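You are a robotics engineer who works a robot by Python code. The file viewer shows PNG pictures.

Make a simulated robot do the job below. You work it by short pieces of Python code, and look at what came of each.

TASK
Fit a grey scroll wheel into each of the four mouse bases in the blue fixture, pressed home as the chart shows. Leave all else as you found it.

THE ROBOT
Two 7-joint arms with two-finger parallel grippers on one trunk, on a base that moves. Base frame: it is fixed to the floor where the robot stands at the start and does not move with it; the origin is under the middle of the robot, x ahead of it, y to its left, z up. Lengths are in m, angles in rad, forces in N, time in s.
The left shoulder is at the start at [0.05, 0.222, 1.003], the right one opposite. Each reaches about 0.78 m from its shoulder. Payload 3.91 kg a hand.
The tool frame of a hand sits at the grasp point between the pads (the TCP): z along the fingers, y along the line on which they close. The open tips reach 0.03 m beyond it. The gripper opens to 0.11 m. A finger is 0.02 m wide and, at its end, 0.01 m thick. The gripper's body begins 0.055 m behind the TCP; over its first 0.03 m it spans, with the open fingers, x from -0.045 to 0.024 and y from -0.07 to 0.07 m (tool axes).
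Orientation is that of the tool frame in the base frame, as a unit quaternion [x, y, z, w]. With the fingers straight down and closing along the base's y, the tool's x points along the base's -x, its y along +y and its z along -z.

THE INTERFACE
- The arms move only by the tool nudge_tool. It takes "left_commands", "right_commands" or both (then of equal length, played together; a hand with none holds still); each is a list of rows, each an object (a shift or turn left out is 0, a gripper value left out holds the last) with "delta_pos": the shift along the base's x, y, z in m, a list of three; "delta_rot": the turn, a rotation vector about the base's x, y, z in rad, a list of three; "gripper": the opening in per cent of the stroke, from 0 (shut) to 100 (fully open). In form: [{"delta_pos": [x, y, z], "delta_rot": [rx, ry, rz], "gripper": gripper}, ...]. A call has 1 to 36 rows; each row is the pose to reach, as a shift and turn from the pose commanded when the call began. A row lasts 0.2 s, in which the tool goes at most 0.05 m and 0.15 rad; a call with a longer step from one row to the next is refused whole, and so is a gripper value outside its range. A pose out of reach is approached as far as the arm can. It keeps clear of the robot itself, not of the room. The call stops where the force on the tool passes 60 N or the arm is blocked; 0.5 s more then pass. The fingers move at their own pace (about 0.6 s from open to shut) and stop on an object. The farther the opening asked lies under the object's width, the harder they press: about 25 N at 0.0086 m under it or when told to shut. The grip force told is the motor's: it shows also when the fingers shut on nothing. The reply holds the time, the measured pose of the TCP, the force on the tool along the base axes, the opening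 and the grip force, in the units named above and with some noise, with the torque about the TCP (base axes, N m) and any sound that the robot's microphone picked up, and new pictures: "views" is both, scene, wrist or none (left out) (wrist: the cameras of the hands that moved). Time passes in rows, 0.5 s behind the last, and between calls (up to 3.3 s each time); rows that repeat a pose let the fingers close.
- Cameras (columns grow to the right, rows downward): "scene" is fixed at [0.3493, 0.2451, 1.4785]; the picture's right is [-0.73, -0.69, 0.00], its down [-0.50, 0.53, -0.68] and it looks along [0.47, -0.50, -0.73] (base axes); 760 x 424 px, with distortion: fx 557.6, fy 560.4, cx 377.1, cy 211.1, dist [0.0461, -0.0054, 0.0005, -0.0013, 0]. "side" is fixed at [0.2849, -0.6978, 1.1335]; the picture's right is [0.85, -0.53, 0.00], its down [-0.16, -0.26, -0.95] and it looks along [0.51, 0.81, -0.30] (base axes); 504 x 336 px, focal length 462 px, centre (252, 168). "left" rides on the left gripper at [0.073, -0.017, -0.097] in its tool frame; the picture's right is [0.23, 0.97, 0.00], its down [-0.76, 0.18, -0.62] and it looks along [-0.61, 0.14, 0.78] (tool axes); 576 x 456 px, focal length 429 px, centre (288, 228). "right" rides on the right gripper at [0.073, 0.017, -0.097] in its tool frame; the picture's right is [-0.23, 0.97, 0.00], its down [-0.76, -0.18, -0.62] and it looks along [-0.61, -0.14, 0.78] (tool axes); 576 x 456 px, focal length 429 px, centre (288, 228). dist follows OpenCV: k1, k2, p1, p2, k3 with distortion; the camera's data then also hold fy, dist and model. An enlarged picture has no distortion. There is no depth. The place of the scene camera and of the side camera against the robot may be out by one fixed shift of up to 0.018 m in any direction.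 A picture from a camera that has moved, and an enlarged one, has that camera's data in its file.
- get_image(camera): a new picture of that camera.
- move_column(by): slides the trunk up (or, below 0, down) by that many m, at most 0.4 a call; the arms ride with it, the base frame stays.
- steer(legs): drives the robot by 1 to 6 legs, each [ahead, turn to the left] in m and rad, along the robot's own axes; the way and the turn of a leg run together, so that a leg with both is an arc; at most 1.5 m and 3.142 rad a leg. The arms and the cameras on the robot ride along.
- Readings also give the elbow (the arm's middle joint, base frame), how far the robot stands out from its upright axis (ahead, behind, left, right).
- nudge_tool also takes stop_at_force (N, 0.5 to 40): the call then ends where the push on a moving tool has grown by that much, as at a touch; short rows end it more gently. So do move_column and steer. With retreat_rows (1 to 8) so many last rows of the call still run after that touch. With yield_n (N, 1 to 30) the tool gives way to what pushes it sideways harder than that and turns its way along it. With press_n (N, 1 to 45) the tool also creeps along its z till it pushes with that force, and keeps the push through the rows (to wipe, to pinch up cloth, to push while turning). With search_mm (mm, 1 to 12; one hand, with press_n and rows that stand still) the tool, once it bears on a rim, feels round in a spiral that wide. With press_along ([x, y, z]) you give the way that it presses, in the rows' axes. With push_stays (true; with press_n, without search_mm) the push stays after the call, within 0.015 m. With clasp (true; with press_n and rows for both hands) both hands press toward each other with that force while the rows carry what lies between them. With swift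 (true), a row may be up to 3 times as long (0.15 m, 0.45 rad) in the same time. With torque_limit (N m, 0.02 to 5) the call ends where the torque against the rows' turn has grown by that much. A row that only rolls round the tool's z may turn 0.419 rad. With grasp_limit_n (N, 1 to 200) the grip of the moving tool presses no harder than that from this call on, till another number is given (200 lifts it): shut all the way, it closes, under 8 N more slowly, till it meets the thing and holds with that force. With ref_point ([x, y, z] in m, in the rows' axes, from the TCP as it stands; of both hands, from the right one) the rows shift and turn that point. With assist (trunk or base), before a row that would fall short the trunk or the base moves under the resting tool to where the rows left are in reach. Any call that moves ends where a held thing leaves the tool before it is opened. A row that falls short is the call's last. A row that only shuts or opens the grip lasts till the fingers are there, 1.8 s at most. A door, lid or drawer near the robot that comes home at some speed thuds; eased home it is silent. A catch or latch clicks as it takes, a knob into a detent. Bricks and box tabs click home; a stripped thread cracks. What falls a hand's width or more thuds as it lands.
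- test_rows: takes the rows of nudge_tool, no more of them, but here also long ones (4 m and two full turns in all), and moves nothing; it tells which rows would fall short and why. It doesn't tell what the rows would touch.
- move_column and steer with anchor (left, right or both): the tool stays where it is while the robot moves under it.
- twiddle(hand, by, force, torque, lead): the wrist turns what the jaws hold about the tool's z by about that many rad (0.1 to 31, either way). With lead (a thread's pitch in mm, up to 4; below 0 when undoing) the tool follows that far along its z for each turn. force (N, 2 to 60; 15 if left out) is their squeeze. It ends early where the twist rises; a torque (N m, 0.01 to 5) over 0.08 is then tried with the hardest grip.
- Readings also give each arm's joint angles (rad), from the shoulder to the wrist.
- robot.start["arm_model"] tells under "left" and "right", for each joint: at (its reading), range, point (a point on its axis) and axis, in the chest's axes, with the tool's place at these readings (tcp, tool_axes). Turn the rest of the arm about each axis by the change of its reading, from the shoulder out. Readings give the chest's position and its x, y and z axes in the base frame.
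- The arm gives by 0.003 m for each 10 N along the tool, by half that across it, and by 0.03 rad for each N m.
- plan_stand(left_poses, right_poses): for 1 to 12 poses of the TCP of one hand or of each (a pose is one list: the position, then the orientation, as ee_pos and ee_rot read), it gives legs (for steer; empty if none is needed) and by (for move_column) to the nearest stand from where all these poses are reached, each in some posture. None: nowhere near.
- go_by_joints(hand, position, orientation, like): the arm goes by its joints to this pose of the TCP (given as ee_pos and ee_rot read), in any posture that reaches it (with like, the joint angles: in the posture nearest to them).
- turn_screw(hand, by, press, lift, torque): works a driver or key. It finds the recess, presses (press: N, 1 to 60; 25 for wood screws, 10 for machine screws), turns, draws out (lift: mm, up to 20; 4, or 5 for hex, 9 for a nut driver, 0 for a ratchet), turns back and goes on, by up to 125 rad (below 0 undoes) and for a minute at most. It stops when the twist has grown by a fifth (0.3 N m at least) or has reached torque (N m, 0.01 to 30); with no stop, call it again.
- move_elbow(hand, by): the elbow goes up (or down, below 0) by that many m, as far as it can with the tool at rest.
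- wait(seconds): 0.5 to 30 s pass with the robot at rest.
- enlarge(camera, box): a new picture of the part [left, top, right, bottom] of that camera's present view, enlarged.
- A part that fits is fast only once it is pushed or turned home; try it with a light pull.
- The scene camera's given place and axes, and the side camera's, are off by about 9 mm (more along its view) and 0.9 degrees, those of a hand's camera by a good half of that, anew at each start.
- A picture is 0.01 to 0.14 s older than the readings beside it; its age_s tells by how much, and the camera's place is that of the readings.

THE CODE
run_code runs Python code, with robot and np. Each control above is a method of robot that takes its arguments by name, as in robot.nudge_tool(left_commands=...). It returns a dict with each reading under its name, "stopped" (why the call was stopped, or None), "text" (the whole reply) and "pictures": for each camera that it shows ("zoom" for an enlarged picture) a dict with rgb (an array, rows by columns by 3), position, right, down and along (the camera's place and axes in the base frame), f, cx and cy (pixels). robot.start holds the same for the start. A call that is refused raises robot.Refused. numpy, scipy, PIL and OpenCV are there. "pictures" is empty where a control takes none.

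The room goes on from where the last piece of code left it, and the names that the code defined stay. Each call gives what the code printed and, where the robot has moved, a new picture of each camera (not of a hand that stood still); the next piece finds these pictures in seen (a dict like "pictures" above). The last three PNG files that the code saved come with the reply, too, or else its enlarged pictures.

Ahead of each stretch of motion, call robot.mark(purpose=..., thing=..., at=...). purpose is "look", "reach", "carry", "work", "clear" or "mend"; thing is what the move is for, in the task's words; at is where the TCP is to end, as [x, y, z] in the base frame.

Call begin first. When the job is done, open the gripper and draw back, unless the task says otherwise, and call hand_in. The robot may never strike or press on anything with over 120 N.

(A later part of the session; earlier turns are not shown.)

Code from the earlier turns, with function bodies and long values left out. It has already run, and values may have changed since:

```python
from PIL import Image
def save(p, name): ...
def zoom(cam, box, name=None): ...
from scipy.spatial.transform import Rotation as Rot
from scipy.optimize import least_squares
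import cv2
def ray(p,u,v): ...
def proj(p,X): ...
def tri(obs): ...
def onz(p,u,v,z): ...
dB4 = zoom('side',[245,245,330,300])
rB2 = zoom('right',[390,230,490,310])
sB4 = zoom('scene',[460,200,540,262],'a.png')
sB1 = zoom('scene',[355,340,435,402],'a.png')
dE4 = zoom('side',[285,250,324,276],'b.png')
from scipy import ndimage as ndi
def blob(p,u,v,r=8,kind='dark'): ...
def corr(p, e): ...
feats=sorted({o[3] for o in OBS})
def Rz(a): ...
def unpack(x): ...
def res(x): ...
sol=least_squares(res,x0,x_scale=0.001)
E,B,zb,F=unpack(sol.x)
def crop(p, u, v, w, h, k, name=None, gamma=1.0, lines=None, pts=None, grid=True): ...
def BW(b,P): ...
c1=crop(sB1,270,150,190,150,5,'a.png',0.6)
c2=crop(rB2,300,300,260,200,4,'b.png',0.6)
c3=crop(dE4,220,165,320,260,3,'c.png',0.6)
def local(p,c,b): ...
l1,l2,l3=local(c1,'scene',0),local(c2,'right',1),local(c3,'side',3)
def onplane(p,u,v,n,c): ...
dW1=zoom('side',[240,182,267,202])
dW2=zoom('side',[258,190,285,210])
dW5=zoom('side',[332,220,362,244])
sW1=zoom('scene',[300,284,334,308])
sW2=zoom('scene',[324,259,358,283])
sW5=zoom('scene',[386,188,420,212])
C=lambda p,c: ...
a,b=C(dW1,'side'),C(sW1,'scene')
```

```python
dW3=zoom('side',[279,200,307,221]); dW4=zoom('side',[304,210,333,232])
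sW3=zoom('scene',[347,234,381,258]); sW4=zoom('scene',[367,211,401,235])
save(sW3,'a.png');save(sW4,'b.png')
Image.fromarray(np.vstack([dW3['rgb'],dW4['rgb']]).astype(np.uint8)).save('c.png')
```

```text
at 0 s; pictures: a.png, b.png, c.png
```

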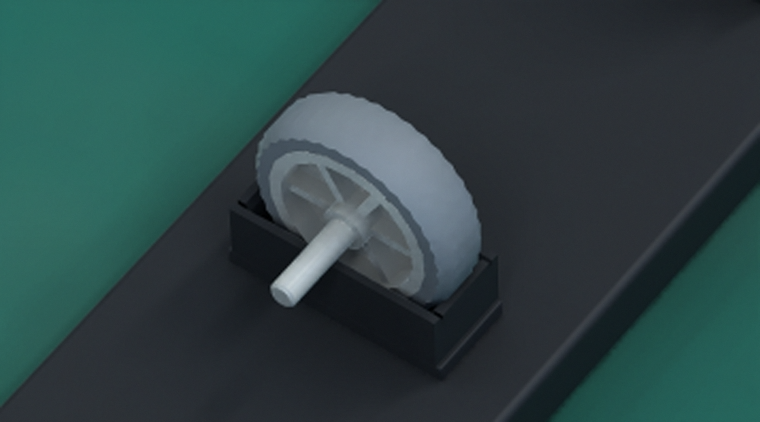

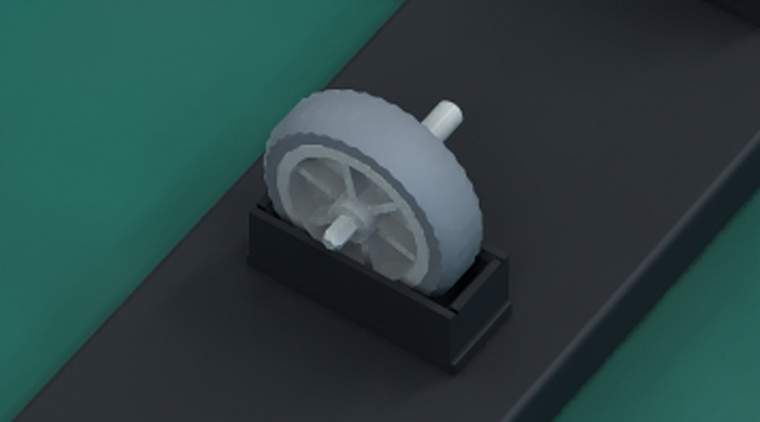

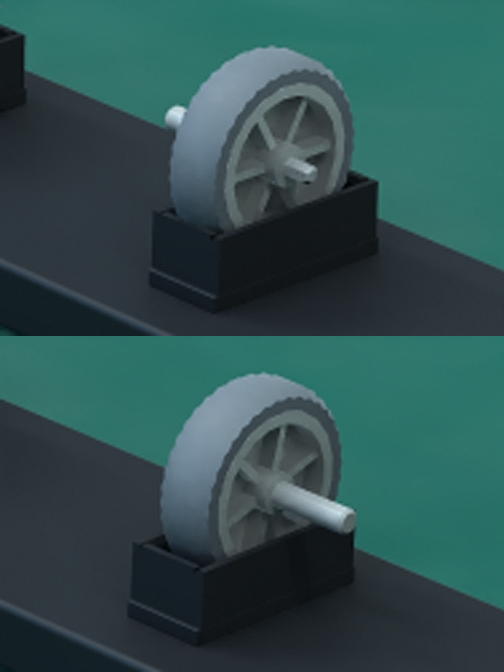

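```python
pk={
('sW1',0):dict(FLT=(223,222),FLB=(226,277),RLT=(440,357),RRT=(511,281),RLB=(447,409),RRB=(519,332)),
('sW2',1):dict(FLT=(233,202),FLB=(233,254),RLT=(445,326),RRT=(511,253),RLB=(450,380),RRB=(517,306)),
('sW3',2):dict(FLT=(230,208),FLB=(229,261),RLT=(437,325),RRT=(498,257),RLB=(440,379),RRB=(503,311)),
('sW4',3):dict(FLT=(249,210),FLB=(247,264),RLT=(452,319),RRT=(510,256),RLB=(453,374),RRB=(513,310)),
('sW5',4):dict(FLT=(262,237),FLB=(258,291),RLT=(461,339),RRT=(515,279),RLB=(461,394),RRB=(517,333)),
('dW1',0):dict(RLT=(126,222),RRT=(184,246),RLB=(124,289),RRB=(180,312),FRT=(337,197),FRB=(339,262)),
('dW2',1):dict(RLT=(152,231),RRT=(211,255),RLB=(149,299),RRB=(207,325),FRT=(369,203),FRB=(370,271)),
('dW3',2):dict(RLT=(153,212),RRT=(218,239),RLB=(149,284),RRB=(213,312),FRT=(378,181),FRB=(378,252)),
('dW4',3):dict(RLT=(133,206),RRT=(202,236),RLB=(127,279),RRB=(196,310),FRB=(354,245)),
('dW5',4):dict(RLT=(117,209),RRT=(190,241),RLB=(110,281),RRB=(183,314),FRB=(326,246)),
}
POBS=[(globals()[nm],{'s':'scene','d':'side'}[nm[0]],w,f,u+.5,v+.5,2.0) for (nm,w),d in pk.items() for f,(u,v) in d.items()]
def PK(K,w,f=None):
    c=K[:3]+Rz(K[3])@np.array([0,-(w-2)*K[4],0])
    if f is None: return c
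    e=K[8] if f[2]=='B' else 0
    return c+Rz(K[3])@np.array([(K[5]+e)*(1 if f[0]=='F' else -1),(K[6]+e)*(1 if f[1]=='L' else -1),K[7]*(f[2]=='T')])
def res2(x):
    r=list(res(x[:-9])); K=x[-9:]; E_=unpack(x)[0]
    for p,c,w,f,u,v,s in POBS:
        r+=list((proj(corr(p,E_[c]),PK(K,w,f))-[u,v])/s)
    return np.array(r)
sol2=least_squares(res2,np.r_[sol.x,0.722,-0.106,0.8134,0.144,0.055,0.014,0.005,0.008,0.0002],x_scale=0.001)
E,B,zb,F=unpack(sol2.x);K=sol2.x[-9:]
print(sol2.cost,len(sol2.fun));print(E);print(B,zb);print(K*1000)
cov=np.linalg.inv(sol2.jac.T@sol2.jac); sd=np.sqrt(np.diag(cov)); print('sd',sd[:31]*1000,sd[-9:]*1000)
def wl(p,c,w):
    q=corr(p,E[c]); Rm=Rz(K[3]).T
    q['position']=Rm@(q['position']-PK(K,w))*1000
    for k in('right','down','along'): q[k]=Rm@q[k]
    return q
print('W1 long',*tri([(wl(dW1,'side',0),313,200),(wl(sW1,'scene',0),450,110)]))
print('W5 long',*tri([(wl(dW5,'side',4),329,192),(wl(sW5,'scene',4),456,143)]))
print('W4 long',*tri([(wl(dW4,'side',3),349,521-336),(wl(sW4,'scene',3),450,111)]))
print('W3 long',*tri([(wl(dW3,'side',2),173,116),(wl(sW3,'scene',2),283,297)]))
print('W2 long',*tri([(wl(dW2,'side',1),175,141),(wl(sW2,'scene',1),282,298)]))
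for nm,w,uv in (('sW1',0,(300,273)),('sW4',3,(331,243)),('sW5',4,(344,265)),('dW2',1,(301,193)),('dW3',2,(312,174))):
    print(nm,'short',onz(wl(globals()[nm],'scene' if nm[0]=='s' else 'side',w),*uv,13.5))
```

```text
104.05328631164893 390
{'scene': array([ 0.0004,  0.0049, -0.01  , -0.0182, -0.0112,  0.0003]), 'side': array([-0.0152, -0.0009,  0.0016,  0.0019, -0.0027, -0.0016]), 'right': array([-0.0008,  0.0009,  0.0011, -0.0025,  0.0001,  0.0032])}
[[ 0.5719  0.0149  0.1427]
 [ 0.5856 -0.0784  0.143 ]
 [ 0.5992 -0.1717  0.1426]
 [ 0.6128 -0.265   0.1423]] 0.8273731428006272
[ 721.5888 -106.2979  813.3267  144.7773   55.1984   12.1679    4.8816    8.2645    0.2012]
sd [5.417  3.427  7.9134 1.9481 3.1377 3.1204 5.0116 3.4733 7.8651 1.7919 3.7962 1.9583 2.8329 2.8426 2.8507 2.1287 2.6343 3.0453 4.7241 3.8786 6.1615
 4.8517 3.1887 6.0517 5.0107 3.0447 6.0898 5.1982 3.5199 6.0873 4.8319] [6.5931 3.2751 5.0246 3.9121 0.8347 0.1894 0.0842 0.1448 0.043 ]
W1 long [  0.9574 -13.3822  13.2868] [0.0387, 0.0387]
W5 long [  0.8559 -13.3114  13.2134] [0.0001, 0.0001]
W4 long [  0.9052 -13.3361  13.3299] [0.0024, 0.0024]
W3 long [-0.8513 13.6854 13.4574] [0.0787, 0.0787]
W2 long [-0.8909 13.6432 13.5763] [0.0246, 0.0246]
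sW1 short [ 0.7664  7.3578 13.5   ]
sW4 short [ 0.5808  7.414  13.5   ]
sW5 short [ 0.6534  7.4385 13.5   ]
dW2 short [-0.6052 -7.0714 13.5   ]
dW3 short [-0.7928 -7.3206 13.5   ]
at 0 s; pictures: none, as the robot has not moved
```

```python
from scipy.spatial import ConvexHull
def tyre_pts(Rr,Re,hw,n=90):
    t=np.linspace(0,2*np.pi,n,endpoint=False); P=[]
    for s in np.linspace(-1,1,7):
        r=Rr-(Rr-Re)*s*s
        P.append(np.c_[r*np.cos(t),np.full(n,s*hw),r*np.sin(t)])
    return np.vstack(P)
def hull_dist(uv,pts):
    h=ConvexHull(uv); return (pts@h.equations[:,:2].T+h.equations[:,2]).max(1)
def edge_pts(p,uv,rng=10,thr=12):
    # search along the normals of the model outline for the strongest drop of blue
    im=ndi.gaussian_filter(np.asarray(p['rgb']).astype(float),(1,1,0))
    g=im[...,2]*0.5+im[...,0]*0.5
    h=ConvexHull(uv); V=uv[h.vertices]; out=[]
    for i in range(len(V)):
        a,b=V[i],V[(i+1)%len(V)]; m=(a+b)/2; t=b-a; n=np.array([t[1],-t[0]])/np.linalg.norm(t)
        s=np.arange(-rng,rng,0.25); q=m+s[:,None]*n
        val=ndi.map_coordinates(g,[q[:,1]-.5,q[:,0]-.5],order=3,mode='nearest')
        d=-np.gradient(val)*4
        j=d.argmax()
        if d[j]>thr/3: out.append(q[j])
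    return np.array(out)
Wv=[[wl(globals()['sW%d'%(w+1)],'scene',w),wl(globals()['dW%d'%(w+1)],'side',w)] for w in range(5)]
sg=[1,-1,-1,1,1]
xw=np.r_[12,11.5,3.4,np.array([[0.8*s,0,13.4] for s in sg]).ravel()]
for it in range(2):
    EP=[[edge_pts(p,proj(p,tyre_pts(*xw[:3],n=60)+xw[3+3*w:6+3*w]),rng=(10,4)[it]) for p in Wv[w]] for w in range(5)]
    def rw(x):
        T=tyre_pts(*x[:3])
        return np.concatenate([hull_dist(proj(p,T+x[3+3*w:6+3*w]),e) for w in range(5) for p,e in zip(Wv[w],EP[w])])
    xw=least_squares(rw,xw,loss='cauchy',f_scale=1.0).x
    print(xw[:3],xw[3:].reshape(5,3))
def draw(p,curves=(),pts=(),name=None,col=(255,0,0)):
    im=np.ascontiguousarray(np.asarray(p['rgb']).astype(np.uint8)).copy()
    for c in curves: cv2.polylines(im,[np.round((np.asarray(c)-.5)*16).astype(np.int32)],True,col,1,cv2.LINE_AA,4)
    for q in pts: cv2.circle(im,tuple(int(v) for v in np.round((np.asarray(q)-.5)*16)),24,(255,255,0),-1,cv2.LINE_AA,4)
    if name: Image.fromarray(im).save(name)
    return im
def outline(uv): return uv[ConvexHull(uv).vertices]
for p,e,n in zip(Wv[0],EP[0],'ab'):
    draw(p,[outline(proj(p,tyre_pts(*xw[:3])+xw[3:6]))],e,n+'.png')
```

```text
[11.6697 10.9164  3.0622] [[ 0.8613 -0.0005 13.3336]
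 [-0.7096  0.0249 13.3171]
 [-0.6983  0.0536 13.2779]
 [ 0.7837  0.0711 13.2525]
 [ 0.7433  0.1088 13.2016]]
[11.664  10.9203  3.0595] [[ 0.8708  0.0008 13.3406]
 [-0.7165  0.0221 13.3227]
 [-0.6905  0.0556 13.2724]
 [ 0.785   0.0752 13.2419]
 [ 0.734   0.1081 13.1974]]
at 0 s; pictures: a.png, b.png
```

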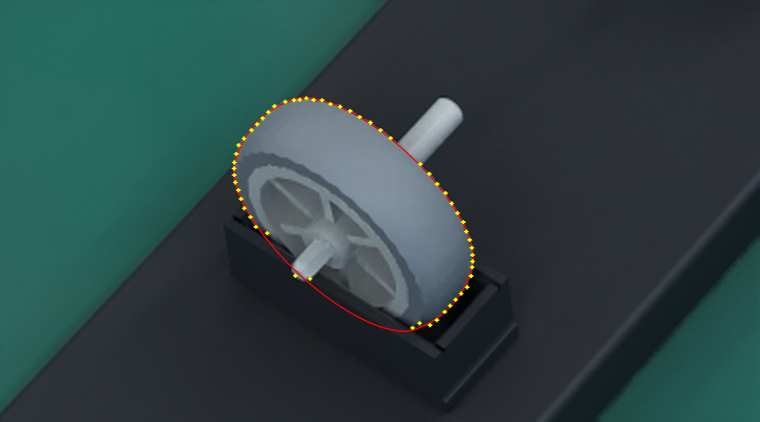

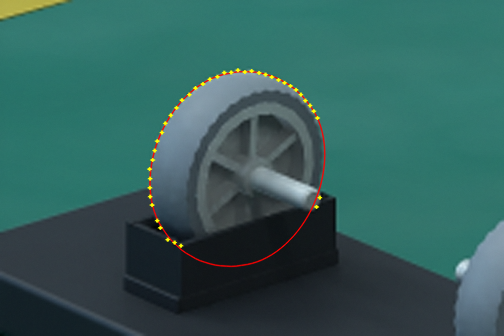

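```python
fR=zoom('right',[440,90,576,240],'a.png'); fL=zoom('right',[40,170,180,310],'b.png'); fS=zoom('scene',[520,285,640,365],'c.png')
```

```text
at 0 s; pictures: a.png, b.png, c.png
```

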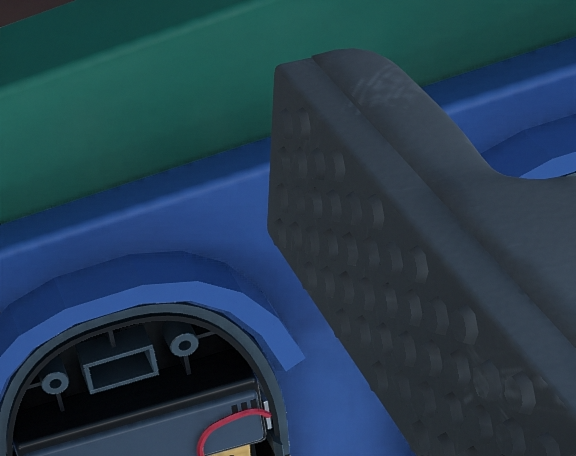

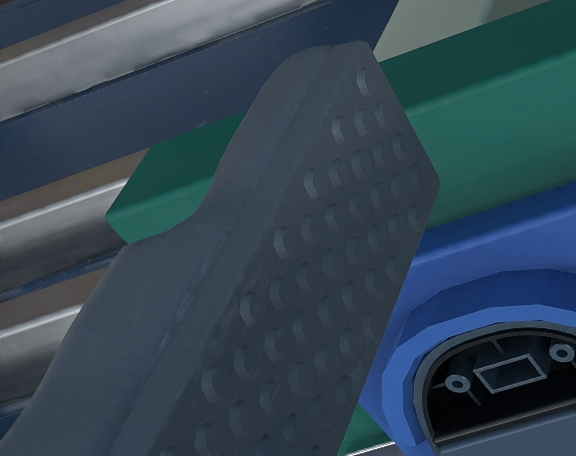

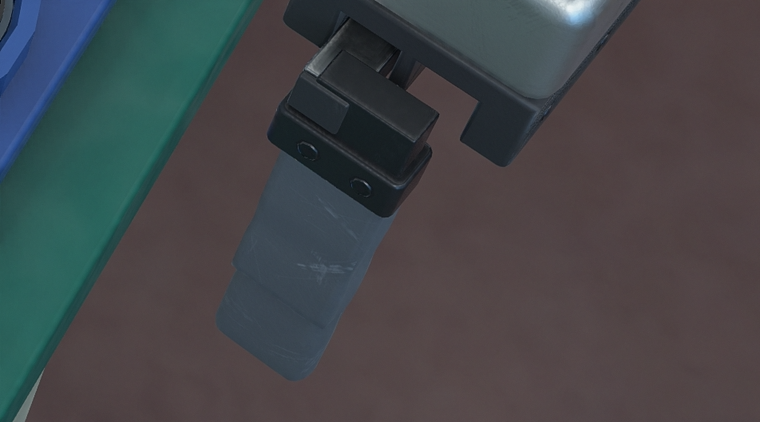

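```python
fD=zoom('side',[85,130,175,225]); crop(fD,252,168,504,336,2,'a.png',0.6)
l1,l2,l3=local(c1,'scene',0),local(c2,'right',1),local(c3,'side',3)
print('switch R rear-left top',*tri([(l2,220,651),(l3,855,497)]))
print('CB body top front-right',*tri([(l1,877,533),(l2,362,137),(l3,213,632)]))
c4=crop(sB1,200,130,260,240,4,'b.png',0.6); c5=crop(dB4,390,130,220,180,4,'c.png',0.6)
```

```text
switch R rear-left top [  7.876  -12.5074   3.2703] [0.047, 0.047]
CB body top front-right [-14.1758  -4.0462   2.6496] [0.1423, 0.1584, 0.0827]
at 0 s; pictures: a.png, b.png, c.png
```

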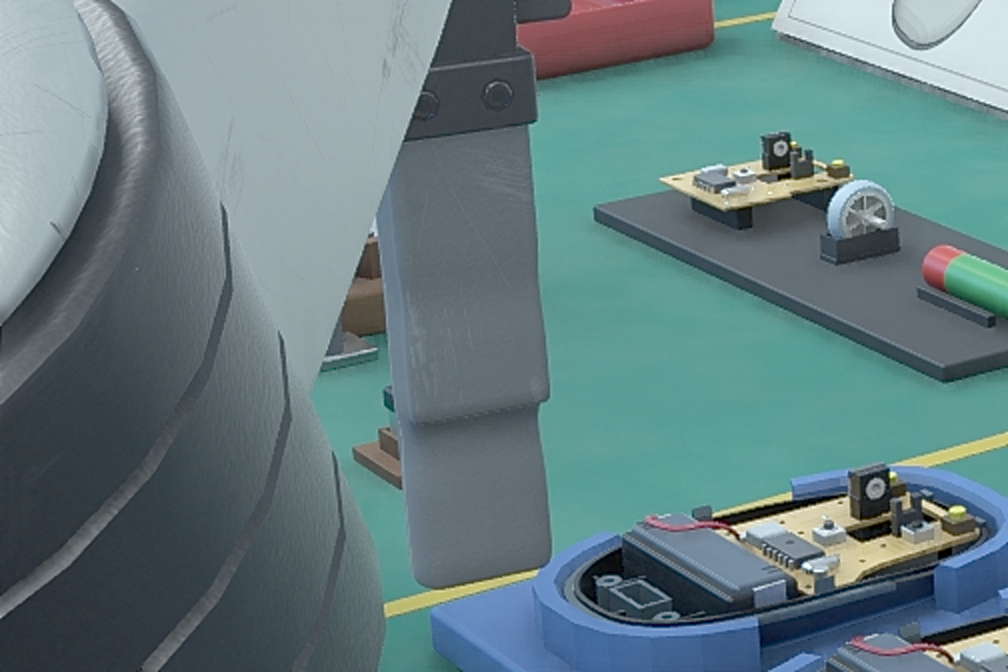

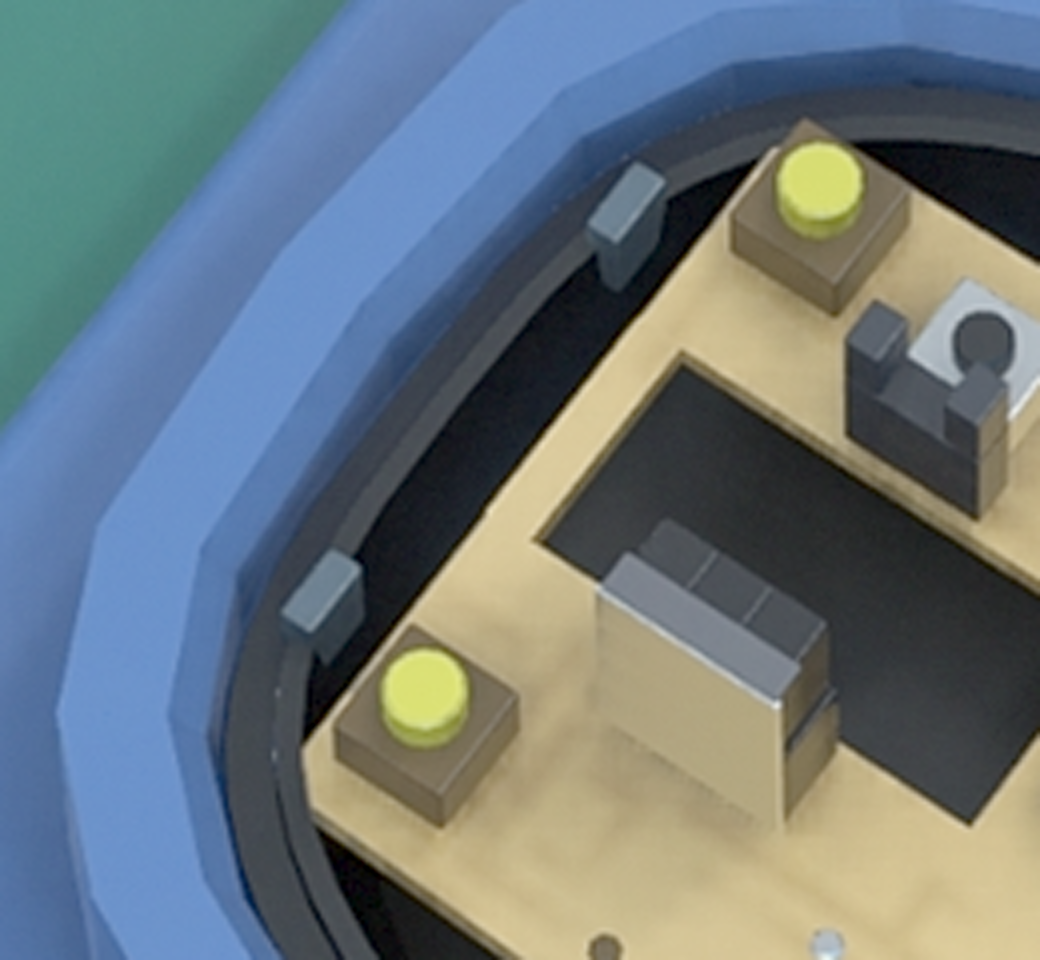

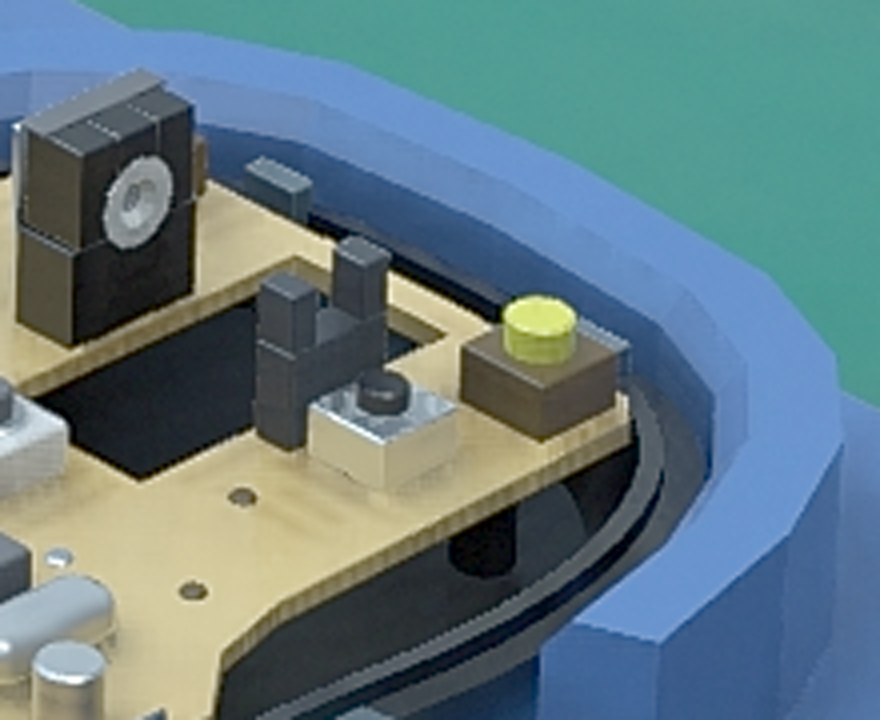

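```python
l4,l5=local(c4,'scene',0),local(c5,'side',3)
print('tab L',*tri([(l4,363,567),(l5,296,195)]),*tri([(l4,281,613),(l5,262,155)]))
a,b=local(sB4,'scene',3),local(dB4,'side',3)
print('ring end R outer',*tri([(a,379,64),(l5,661,645)]))
print('ring end L outer',*tri([(a,220,279),(b,195,67)]))
S=robot.start
def toolcam(p,c,pos,rot):
    q=corr(p,E[c]); Rm=Rot.from_quat(rot).as_matrix().T
    q['position']=Rm@(q['position']-np.array(pos))*1000
    for k in('right','down','along'): q[k]=Rm@q[k]
    return q
tR=toolcam(fR,'right',S['right_ee_pos'],S['right_ee_rot']);tL=toolcam(fL,'right',S['right_ee_pos'],S['right_ee_rot'])
print(tR['position'],S['right_ee_pos'],S['right_ee_rot'],fR['position'],fL['position'])
for uv in [(275,68),(268,230),(414,455)]: print(onplane(tR,*uv,[0,1,0],55.1))
for uv in [(367,43),(440,183),(340,455)]: print(onplane(tL,*uv,[0,1,0],-55.1))
def boxes(w):
    out=[]
    for s in(1,-1):
        out.append(np.array([[10,s*w/2,30],[-10,s*w/2,30],[-10,s*(w/2+10),30],[10,s*(w/2+10),30]]))
        out.append(np.array([[10,s*w/2,30],[-10,s*w/2,30],[-10,s*w/2,0],[10,s*w/2,0]]))
    return out
tS=toolcam(fS,'scene',S['right_ee_pos'],S['right_ee_rot']);tD=toolcam(crop(fD,252,168,504,336,2,None,0.6),'side',S['right_ee_pos'],S['right_ee_rot'])
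Image.fromarray(np.hstack([draw(t,[proj(t,x) for x in boxes(110.2)]) for t in (tL,tR)])).save('a.png')
draw(tS,[proj(tS,x) for x in boxes(110.2)],name='b.png');draw(tD,[proj(tD,x) for x in boxes(110.2)],name='c.png')
R0=Rot.from_quat([0,1,0,0])
def Q(yaw): return (Rot.from_rotvec([0,0,yaw])*R0)
yb=0.143
for hand in('right','left'):
  for yw in (yb+np.pi/2,yb-np.pi/2):
    poses=[list(PK(K,w)+[0,0,0.041])+list(Q(yw).as_quat()) for w in (0,2,4)]+[list(BW(b,[0,0,35]))+list(Q(yw).as_quat()) for b in range(4)]
    r=robot.plan_stand(**{hand+'_poses':[[float(v) for v in p] for p in poses]})
    print(hand,yw,r['text'] if r else r)
```

```text
tab L [18.5089  9.9769 -0.6654] [0.013, 0.013] [20.0964 14.1367 -0.3829] [0.0555, 0.0555]
ring end R outer [ -4.6481 -38.4544   1.5205] [0.1182, 0.1182]
ring end L outer [-5.086  38.2254  1.2417] [0.2631, 0.2631]
[ 70.5993  15.942  -97.6728] [0.4029, -0.1555, 0.958] [0.0, 1.0, 0.0, 0.001] [ 0.3309 -0.1385  1.0558] [ 0.3309 -0.1385  1.0558]
[12.1325 55.1    12.6723]
[-4.8925 55.1    12.6882]
[ -5.5386  55.1    -20.4585]
[  3.3008 -55.1     30.1643]
[-16.0489 -55.1     29.6097]
[-16.5955 -55.1    -10.8061]
right 1.7137963267948966 legs: [[0.0, 0.321], [0.2372, 0.0], [0.0, -0.321]]
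by: 0.0
right -1.4277963267948965 legs: [[0.0, 0.321], [0.2372, 0.0], [0.0, -0.321]]
by: 0.0
left 1.7137963267948966 legs: [[0.0, -0.588], [0.2704, 0.0], [0.0, 0.326]]
by: 0.0
left -1.4277963267948965 legs: [[0.0, -0.588], [0.2704, 0.0], [0.0, 0.326]]
by: 0.0
at 0 s; pictures: scene, side, a.png, b.png, c.png
```

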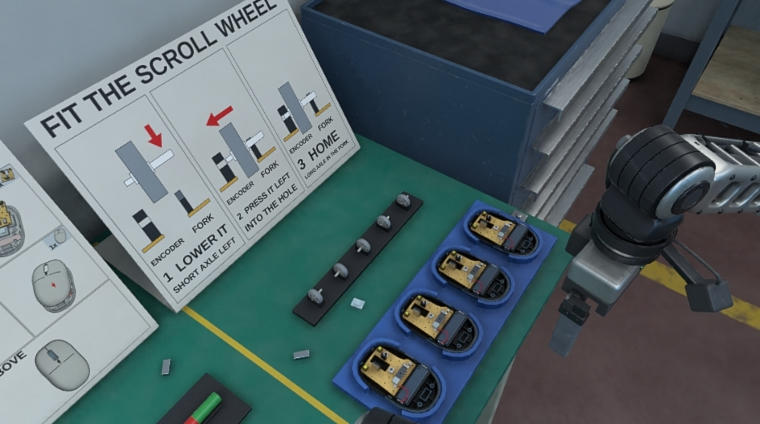

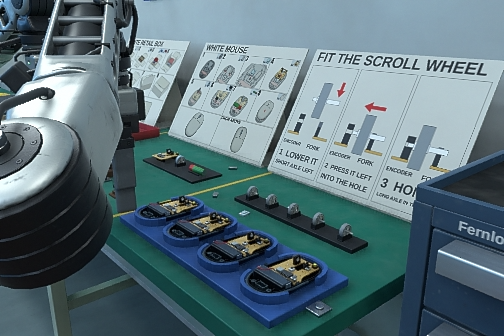

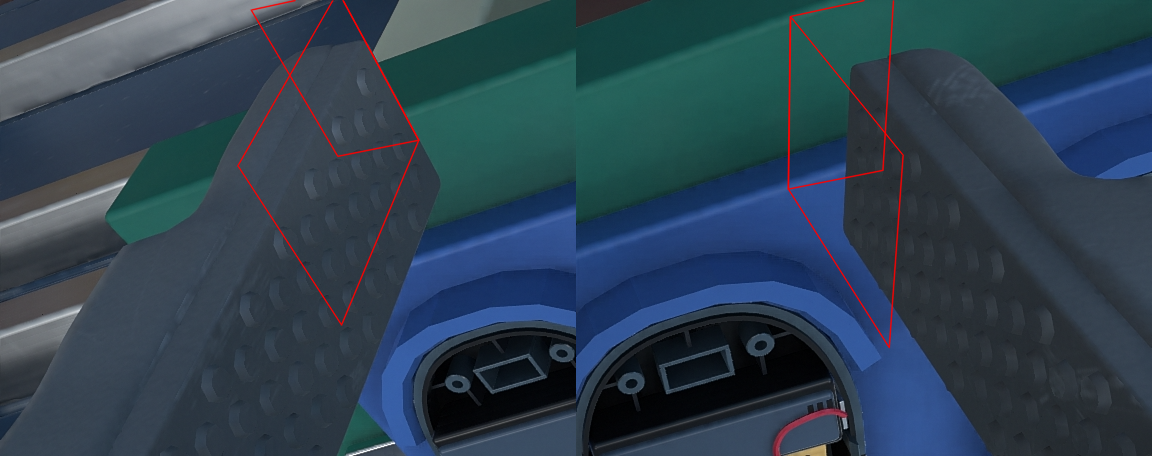

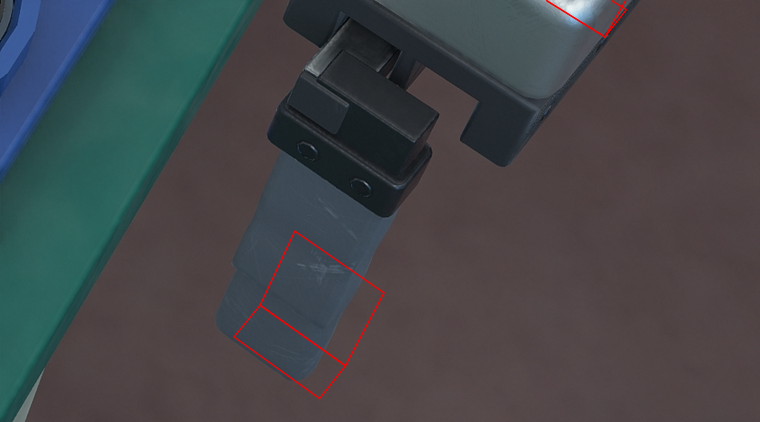

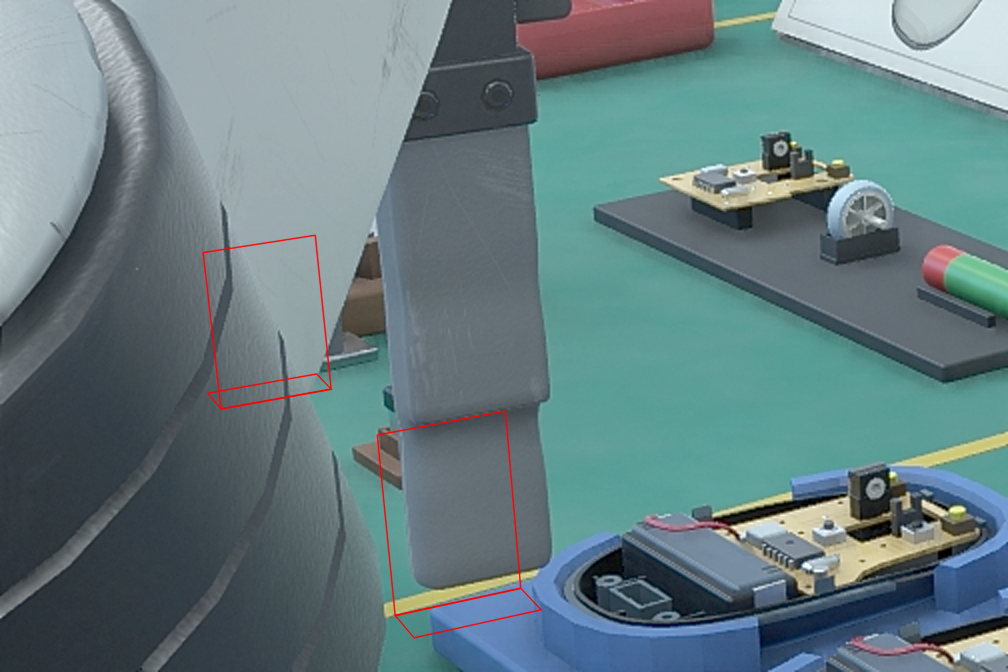

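```python
fR6=zoom('right',[455,95,551,171]); fL6=zoom('right',[85,172,181,248])
sAll=zoom('scene',[0,0,760,424],'a.png'); 
P0=S['pictures']
sc,sd_,rc=C(sAll,'scene'),C(P0['side'],'side'),C(P0['right'],'right')
print({k:v for k,v in sAll.items() if k!='rgb'})
print('cabinet top corner',*tri([(sc,531,95),(sd_,413,184)]))
for uv in[(60,238),(300,150),(570,60)]: print('table edge',onz(rc,*uv,0.805))
for uv in[(0,48),(300,72),(570,97)]: print('table edge',onz(P0['left'],*uv,0.805))
print('leg foot',onz(rc,233,18,0))
for uv in[(176,312),(360,148)]: print('chart foot',onz(sc,*uv,0.805))
for uv in[(735,308),(727,280),(690,290),(697,312)]: print('hand camera',onz(sc,*uv,1.06))
for i in range(4):
    r=robot.get_image(camera='right'); print(r['pictures']['right']['position'],r['pictures']['right']['along'],r.get('right_ee_pos'),list(r.keys()))
Image.fromarray(np.hstack([(255*(t['rgb']/255.)**0.6).astype(np.uint8) for t in (fL6,fR6)])).save('b.png')
```

```text
{'position': array([0.3493, 0.2451, 1.4785]), 'right': array([-0.7282, -0.6854,  0.    ]), 'down': array([-0.5012,  0.5324, -0.6822]), 'along': array([ 0.4676, -0.4967, -0.7312]), 'f': 560.7, 'cx': 377.2, 'cy': 209.9, 'age_s': 0.116}
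cabinet top corner [ 0.6516 -0.3965  0.9749] [0.0009, 0.0009]
table edge [ 0.4972 -0.3559  0.805 ]
table edge [ 0.4658 -0.1622  0.805 ]
table edge [ 0.445  -0.0001  0.805 ]
table edge [0.4327 0.0076 0.805 ]
table edge [0.4058 0.1846 0.805 ]
table edge [0.382 0.356 0.805]
leg foot [ 0.5339 -0.3121  0.    ]
chart foot [0.8395 0.1481 0.805 ]
chart foot [ 0.8934 -0.2717  0.805 ]
hand camera [ 0.3009 -0.1503  1.06  ]
hand camera [ 0.3174 -0.1752  1.06  ]
hand camera [ 0.3371 -0.1418  1.06  ]
hand camera [ 0.3231 -0.1237  1.06  ]
[ 0.3309 -0.1385  1.0558] [ 0.6071 -0.1404 -0.7821] None ['stopped', 'text', 'taken', 'pictures']
[ 0.3309 -0.1385  1.0558] [ 0.6071 -0.1404 -0.7821] None ['stopped', 'text', 'taken', 'pictures']
[ 0.3309 -0.1385  1.0558] [ 0.6071 -0.1404 -0.7821] None ['stopped', 'text', 'taken', 'pictures']
[ 0.3309 -0.1385  1.0558] [ 0.6071 -0.1404 -0.7821] None ['stopped', 'text', 'taken', 'pictures']
at 0 s; pictures: a.png, b.png
```

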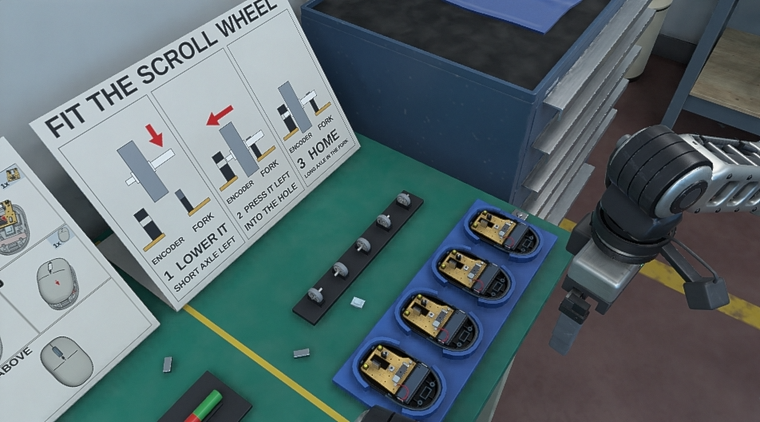

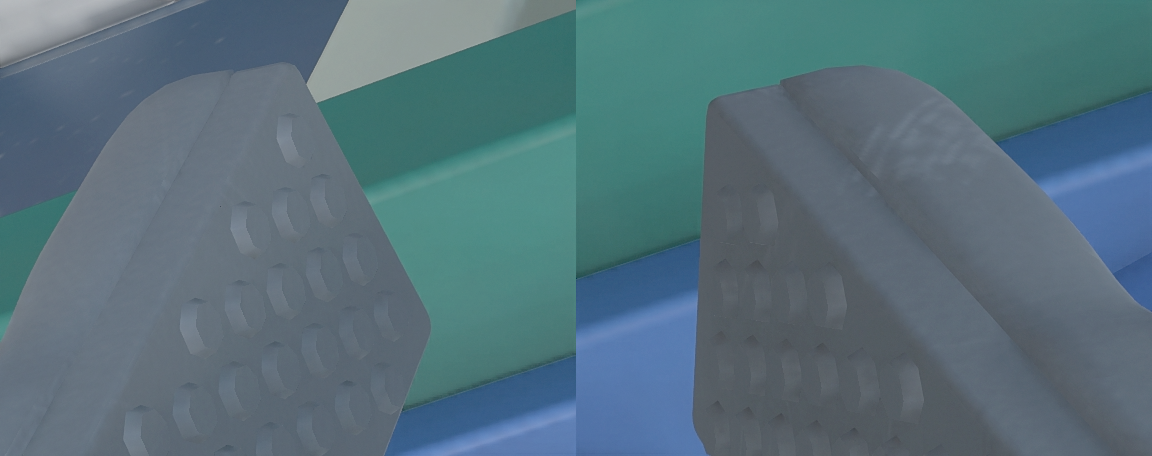

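```python
robot.mark(purpose='reach',thing='scroll wheels on the rack',at=[0.60,-0.084,0.958])
r=robot.steer(legs=[[0.18,0.143]]); print(r['text']); last=r
```

```text
clock: 1.7
left_ee_pos: [0.5397, 0.2464, 0.9733]
left_ee_rot: [-0.073, 0.997, 0.0, 0.0]
left_ft_force: [0.3, 0.2, 0.2]
left_wrist_torque: [0.01, 0.0, 0.05]
left_gripper_width: 0.1103
left_gripper_force: 0.0
left_joint angles: [1.677, 0.738, -1.155, 1.862, 1.806, -2.011, 1.194]
left_elbow: [0.3946, 0.4601, 1.0359]
right_ee_pos: [0.5989, -0.0823, 0.9583]
right_ee_rot: [-0.073, 0.997, 0.0, 0.0]
right_ft_force: [0.7, -0.5, 0.5]
right_wrist_torque: [-0.01, 0.01, -0.02]
right_gripper_width: 0.1102
right_gripper_force: 0.0
right_joint angles: [1.613, 0.667, -1.129, 1.84, 1.74, -2.011, 1.218]
right_elbow: [0.5313, -0.3319, 1.0232]
trunk travel left (down, up): [-0.245, 0.237]
robot x, y, heading: [0.1782, 0.0148, 0.149]
stands out: [0.448, 0.293, 0.478, 0.461]
chest position: [0.1768, 0.0134, 1.0038]
chest axes: [[0.9892, 0.1463, -0.0001], [-0.1463, 0.9892, 0.0], [0.0001, 0.0001, 1.0]]
at 2 s; pictures: scene, right, left, side
```

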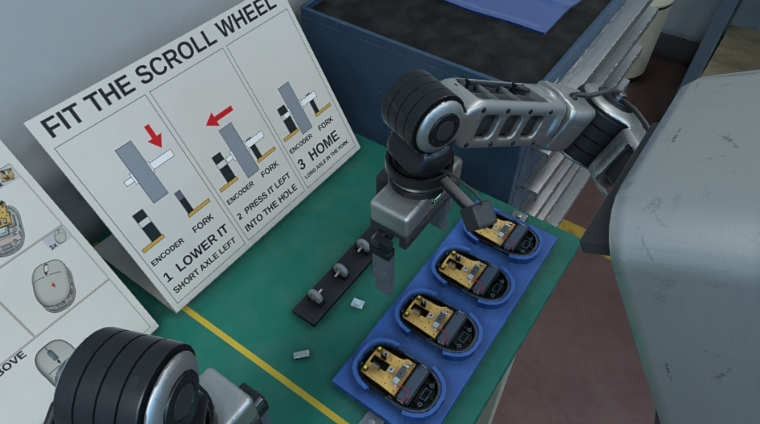

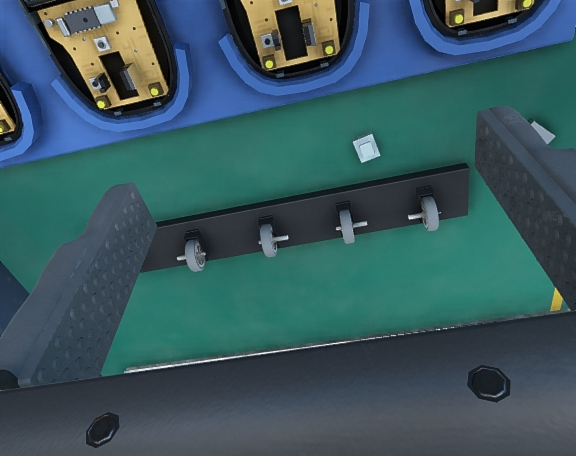

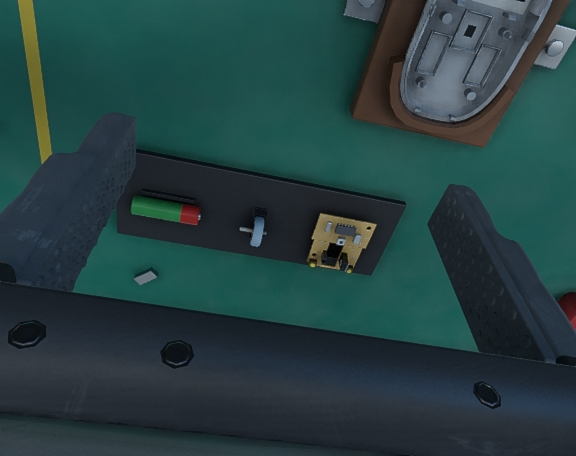

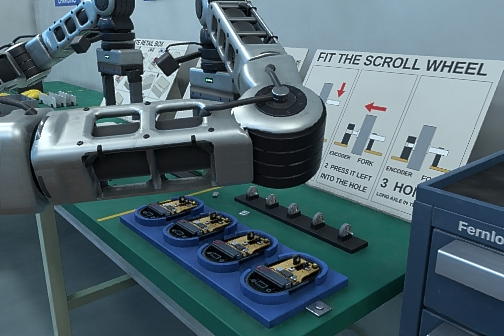

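```python
SZ={'scene':(760,424),'side':(504,336),'right':(576,456)}
def look(cam,X,mm=None,k=None,cur=None):
    cur=cur or robot.get_image(camera=cam)['pictures'][cam]
    q=corr(cur,E[cam]); u,v=proj(q,X); W,H=SZ[cam]
    if 'dist' in cur:
        x,y=(u-q['cx'])/q['f'],(v-q['cy'])/q['fy']; s=1+0.0461*(x*x+y*y); u,v=q['cx']+q['f']*x*s,q['cy']+q['fy']*y*s
    h=H/k if k else mm/1000*q['f']/((X-q['position'])@q['along']); h=min(h,H); w=h*W/H
    u=np.clip(u,w/2,W-w/2);v=np.clip(v,h/2,H-h/2)
    return zoom(cam,[int(u-w/2),int(v-h/2),int(u+w/2),int(v+h/2)])
def gam(im,g=0.6): return (255*(np.asarray(im)/255.)**g).astype(np.uint8)
def sheet(ims,name,n=2):
    H=max(i.shape[0] for i in ims);W=max(i.shape[1] for i in ims)
    ims=[np.pad(np.asarray(i).astype(np.uint8),((0,H-i.shape[0]),(0,W-i.shape[1]),(0,0))) for i in ims]
    while len(ims)%n: ims.append(np.zeros_like(ims[0]))
    Image.fromarray(np.vstack([np.hstack(ims[i:i+n]) for i in range(0,len(ims),n)])).save(name)
r1B3=look('right',BW(2,[-10,0,0]),60); r1B2=look('right',BW(1,[-2,0,0]),50); r1B1=look('right',BW(0,[8,0,0]),45)
r1W=[look('right',PK(K,w)+[0,0,0.008],k=7) for w in range(4)]
print(r1B3['position'],seen['right']['position'])
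sheet([draw(p,pts=[proj(C(p,'right'),BW(b,F[f]*1000)) for f in feats]) for p,b in((r1B3,2),(r1B2,1),(r1B1,0))],'a.png')
sheet([gam(p['rgb']) for p in r1W],'b.png')
fS1=look('scene',np.array([0.59,-0.025,0.945]),60); save(dict(rgb=gam(fS1['rgb'])),'c.png')
ST1=last
```

```text
[ 0.5229 -0.0768  1.0556] [ 0.5229 -0.0768  1.0556]
at 2 s; pictures: a.png, b.png, c.png
```

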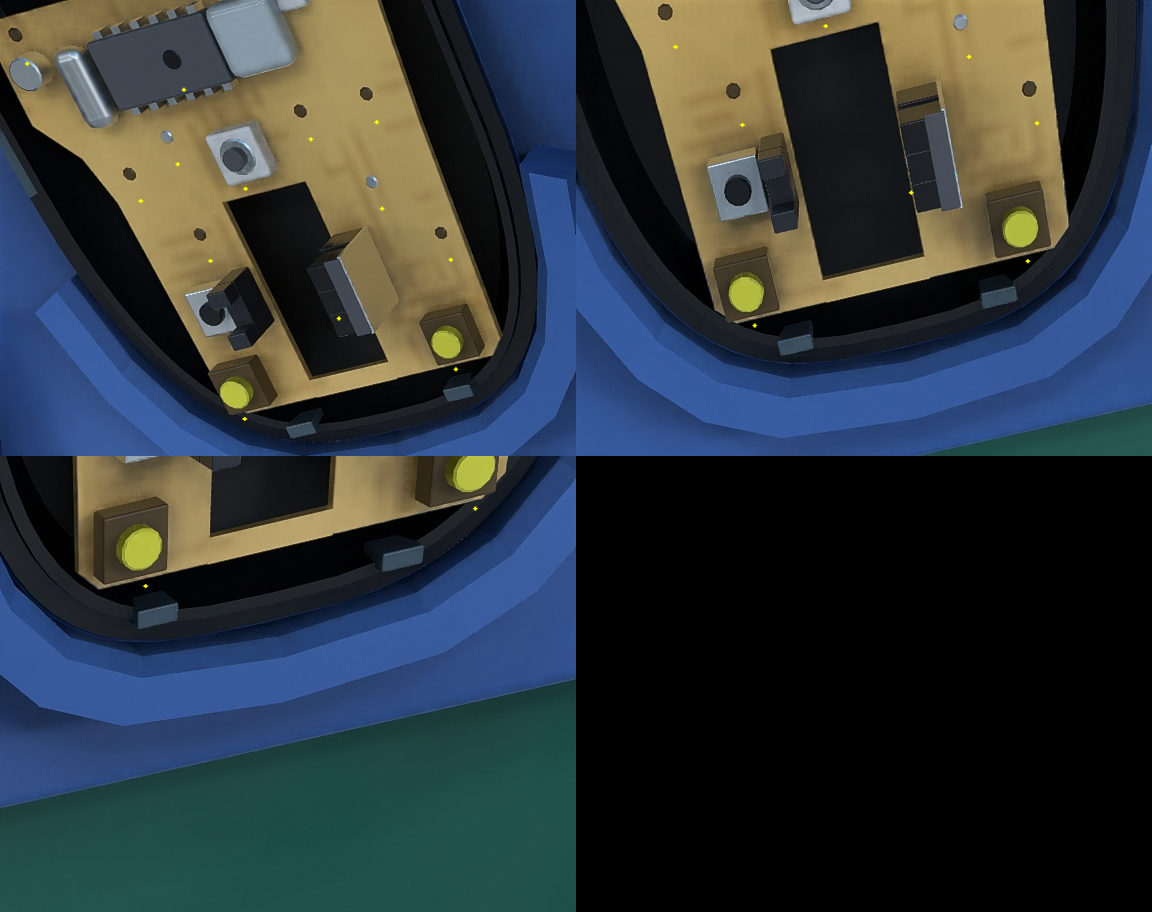

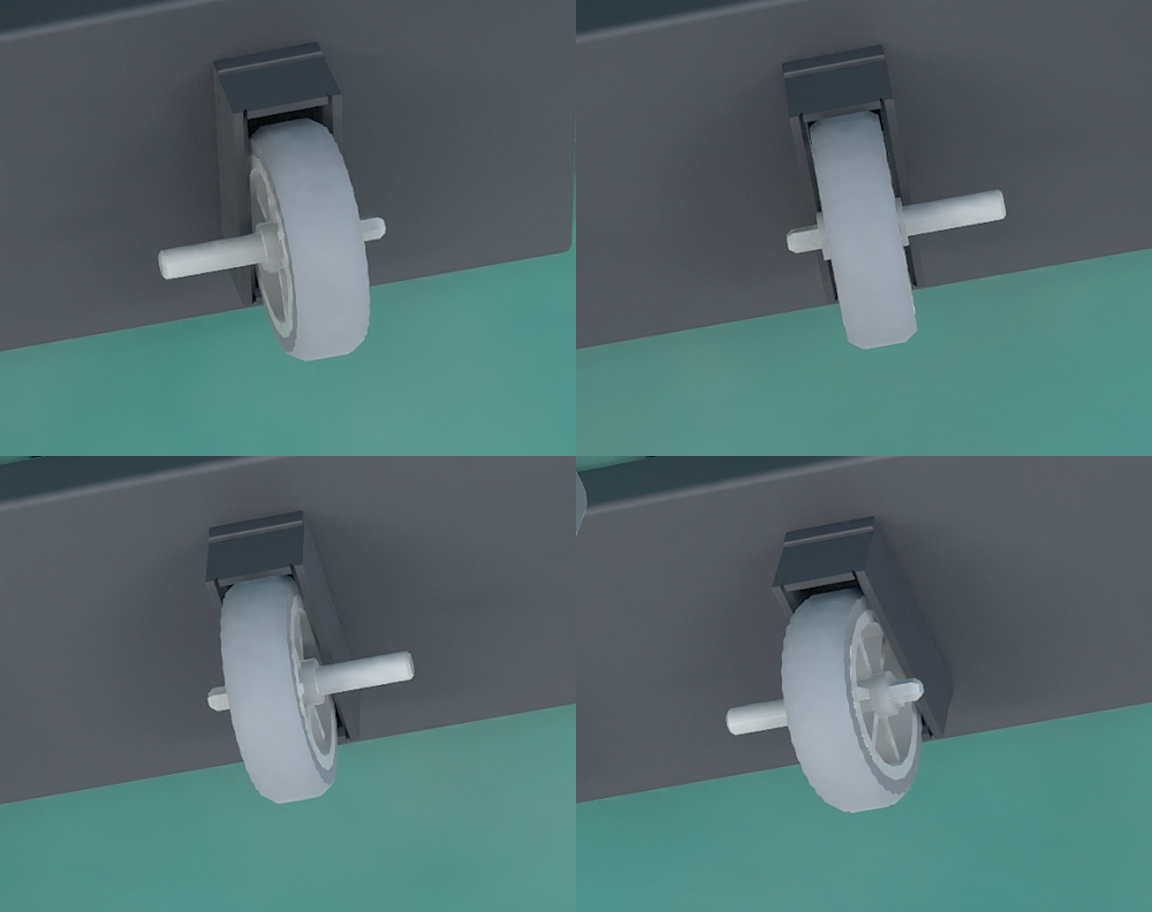

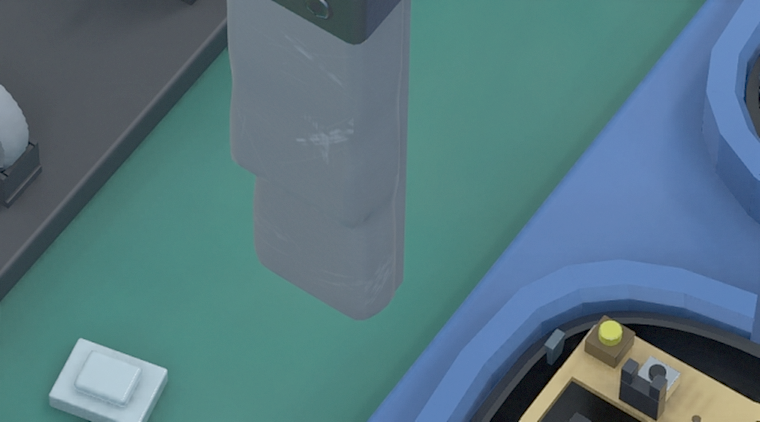

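```python
def refine_line(p,a,b,n=6,rng=4):
    im=ndi.gaussian_filter(np.asarray(p['rgb']).astype(float),(1,1,0))
    a,b=np.array(a,float),np.array(b,float); t=(b-a)/np.linalg.norm(b-a); nn=np.array([t[1],-t[0]]); out=[]
    s=np.arange(-rng,rng,0.25)
    for l in np.linspace(0.05,0.95,n):
        m=a+(b-a)*l; q=m+s[:,None,None]*nn+np.arange(-3,4)[None,:,None]*t
        val=np.stack([ndi.map_coordinates(im[...,c],[q[...,1]-.5,q[...,0]-.5],order=3,mode='nearest').mean(1) for c in range(3)],1)
        d=np.linalg.norm(np.gradient(val,axis=0),axis=1); out.append(m+s[d.argmax()]*nn)
    return np.array(out)
# nominal camera-in-tool transform from the readings
def camR(p):
    U,_,Vt=np.linalg.svd(np.stack([p['right'],p['down'],p['along']],1)); return U@Vt
for st,p in((S,rB2),(ST1,r1B3)):
    Rt=Rot.from_quat(st['right_ee_rot']).as_matrix(); print(Rt.T@(p['position']-st['right_ee_pos'])*1000); print(Rt.T@camR(p))
```

```text
[ 71.8043  17.     -97.9438]
[[-0.2257 -0.7631 -0.6055]
 [ 0.9742 -0.1767 -0.1404]
 [ 0.0001 -0.6216  0.7833]]
[ 74.3883  16.5114 -97.3   ]
[[-0.2248 -0.762  -0.6073]
 [ 0.9744 -0.1753 -0.1408]
 [ 0.0008 -0.6234  0.7819]]
at 2 s; pictures: none, as the robot has not moved
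```

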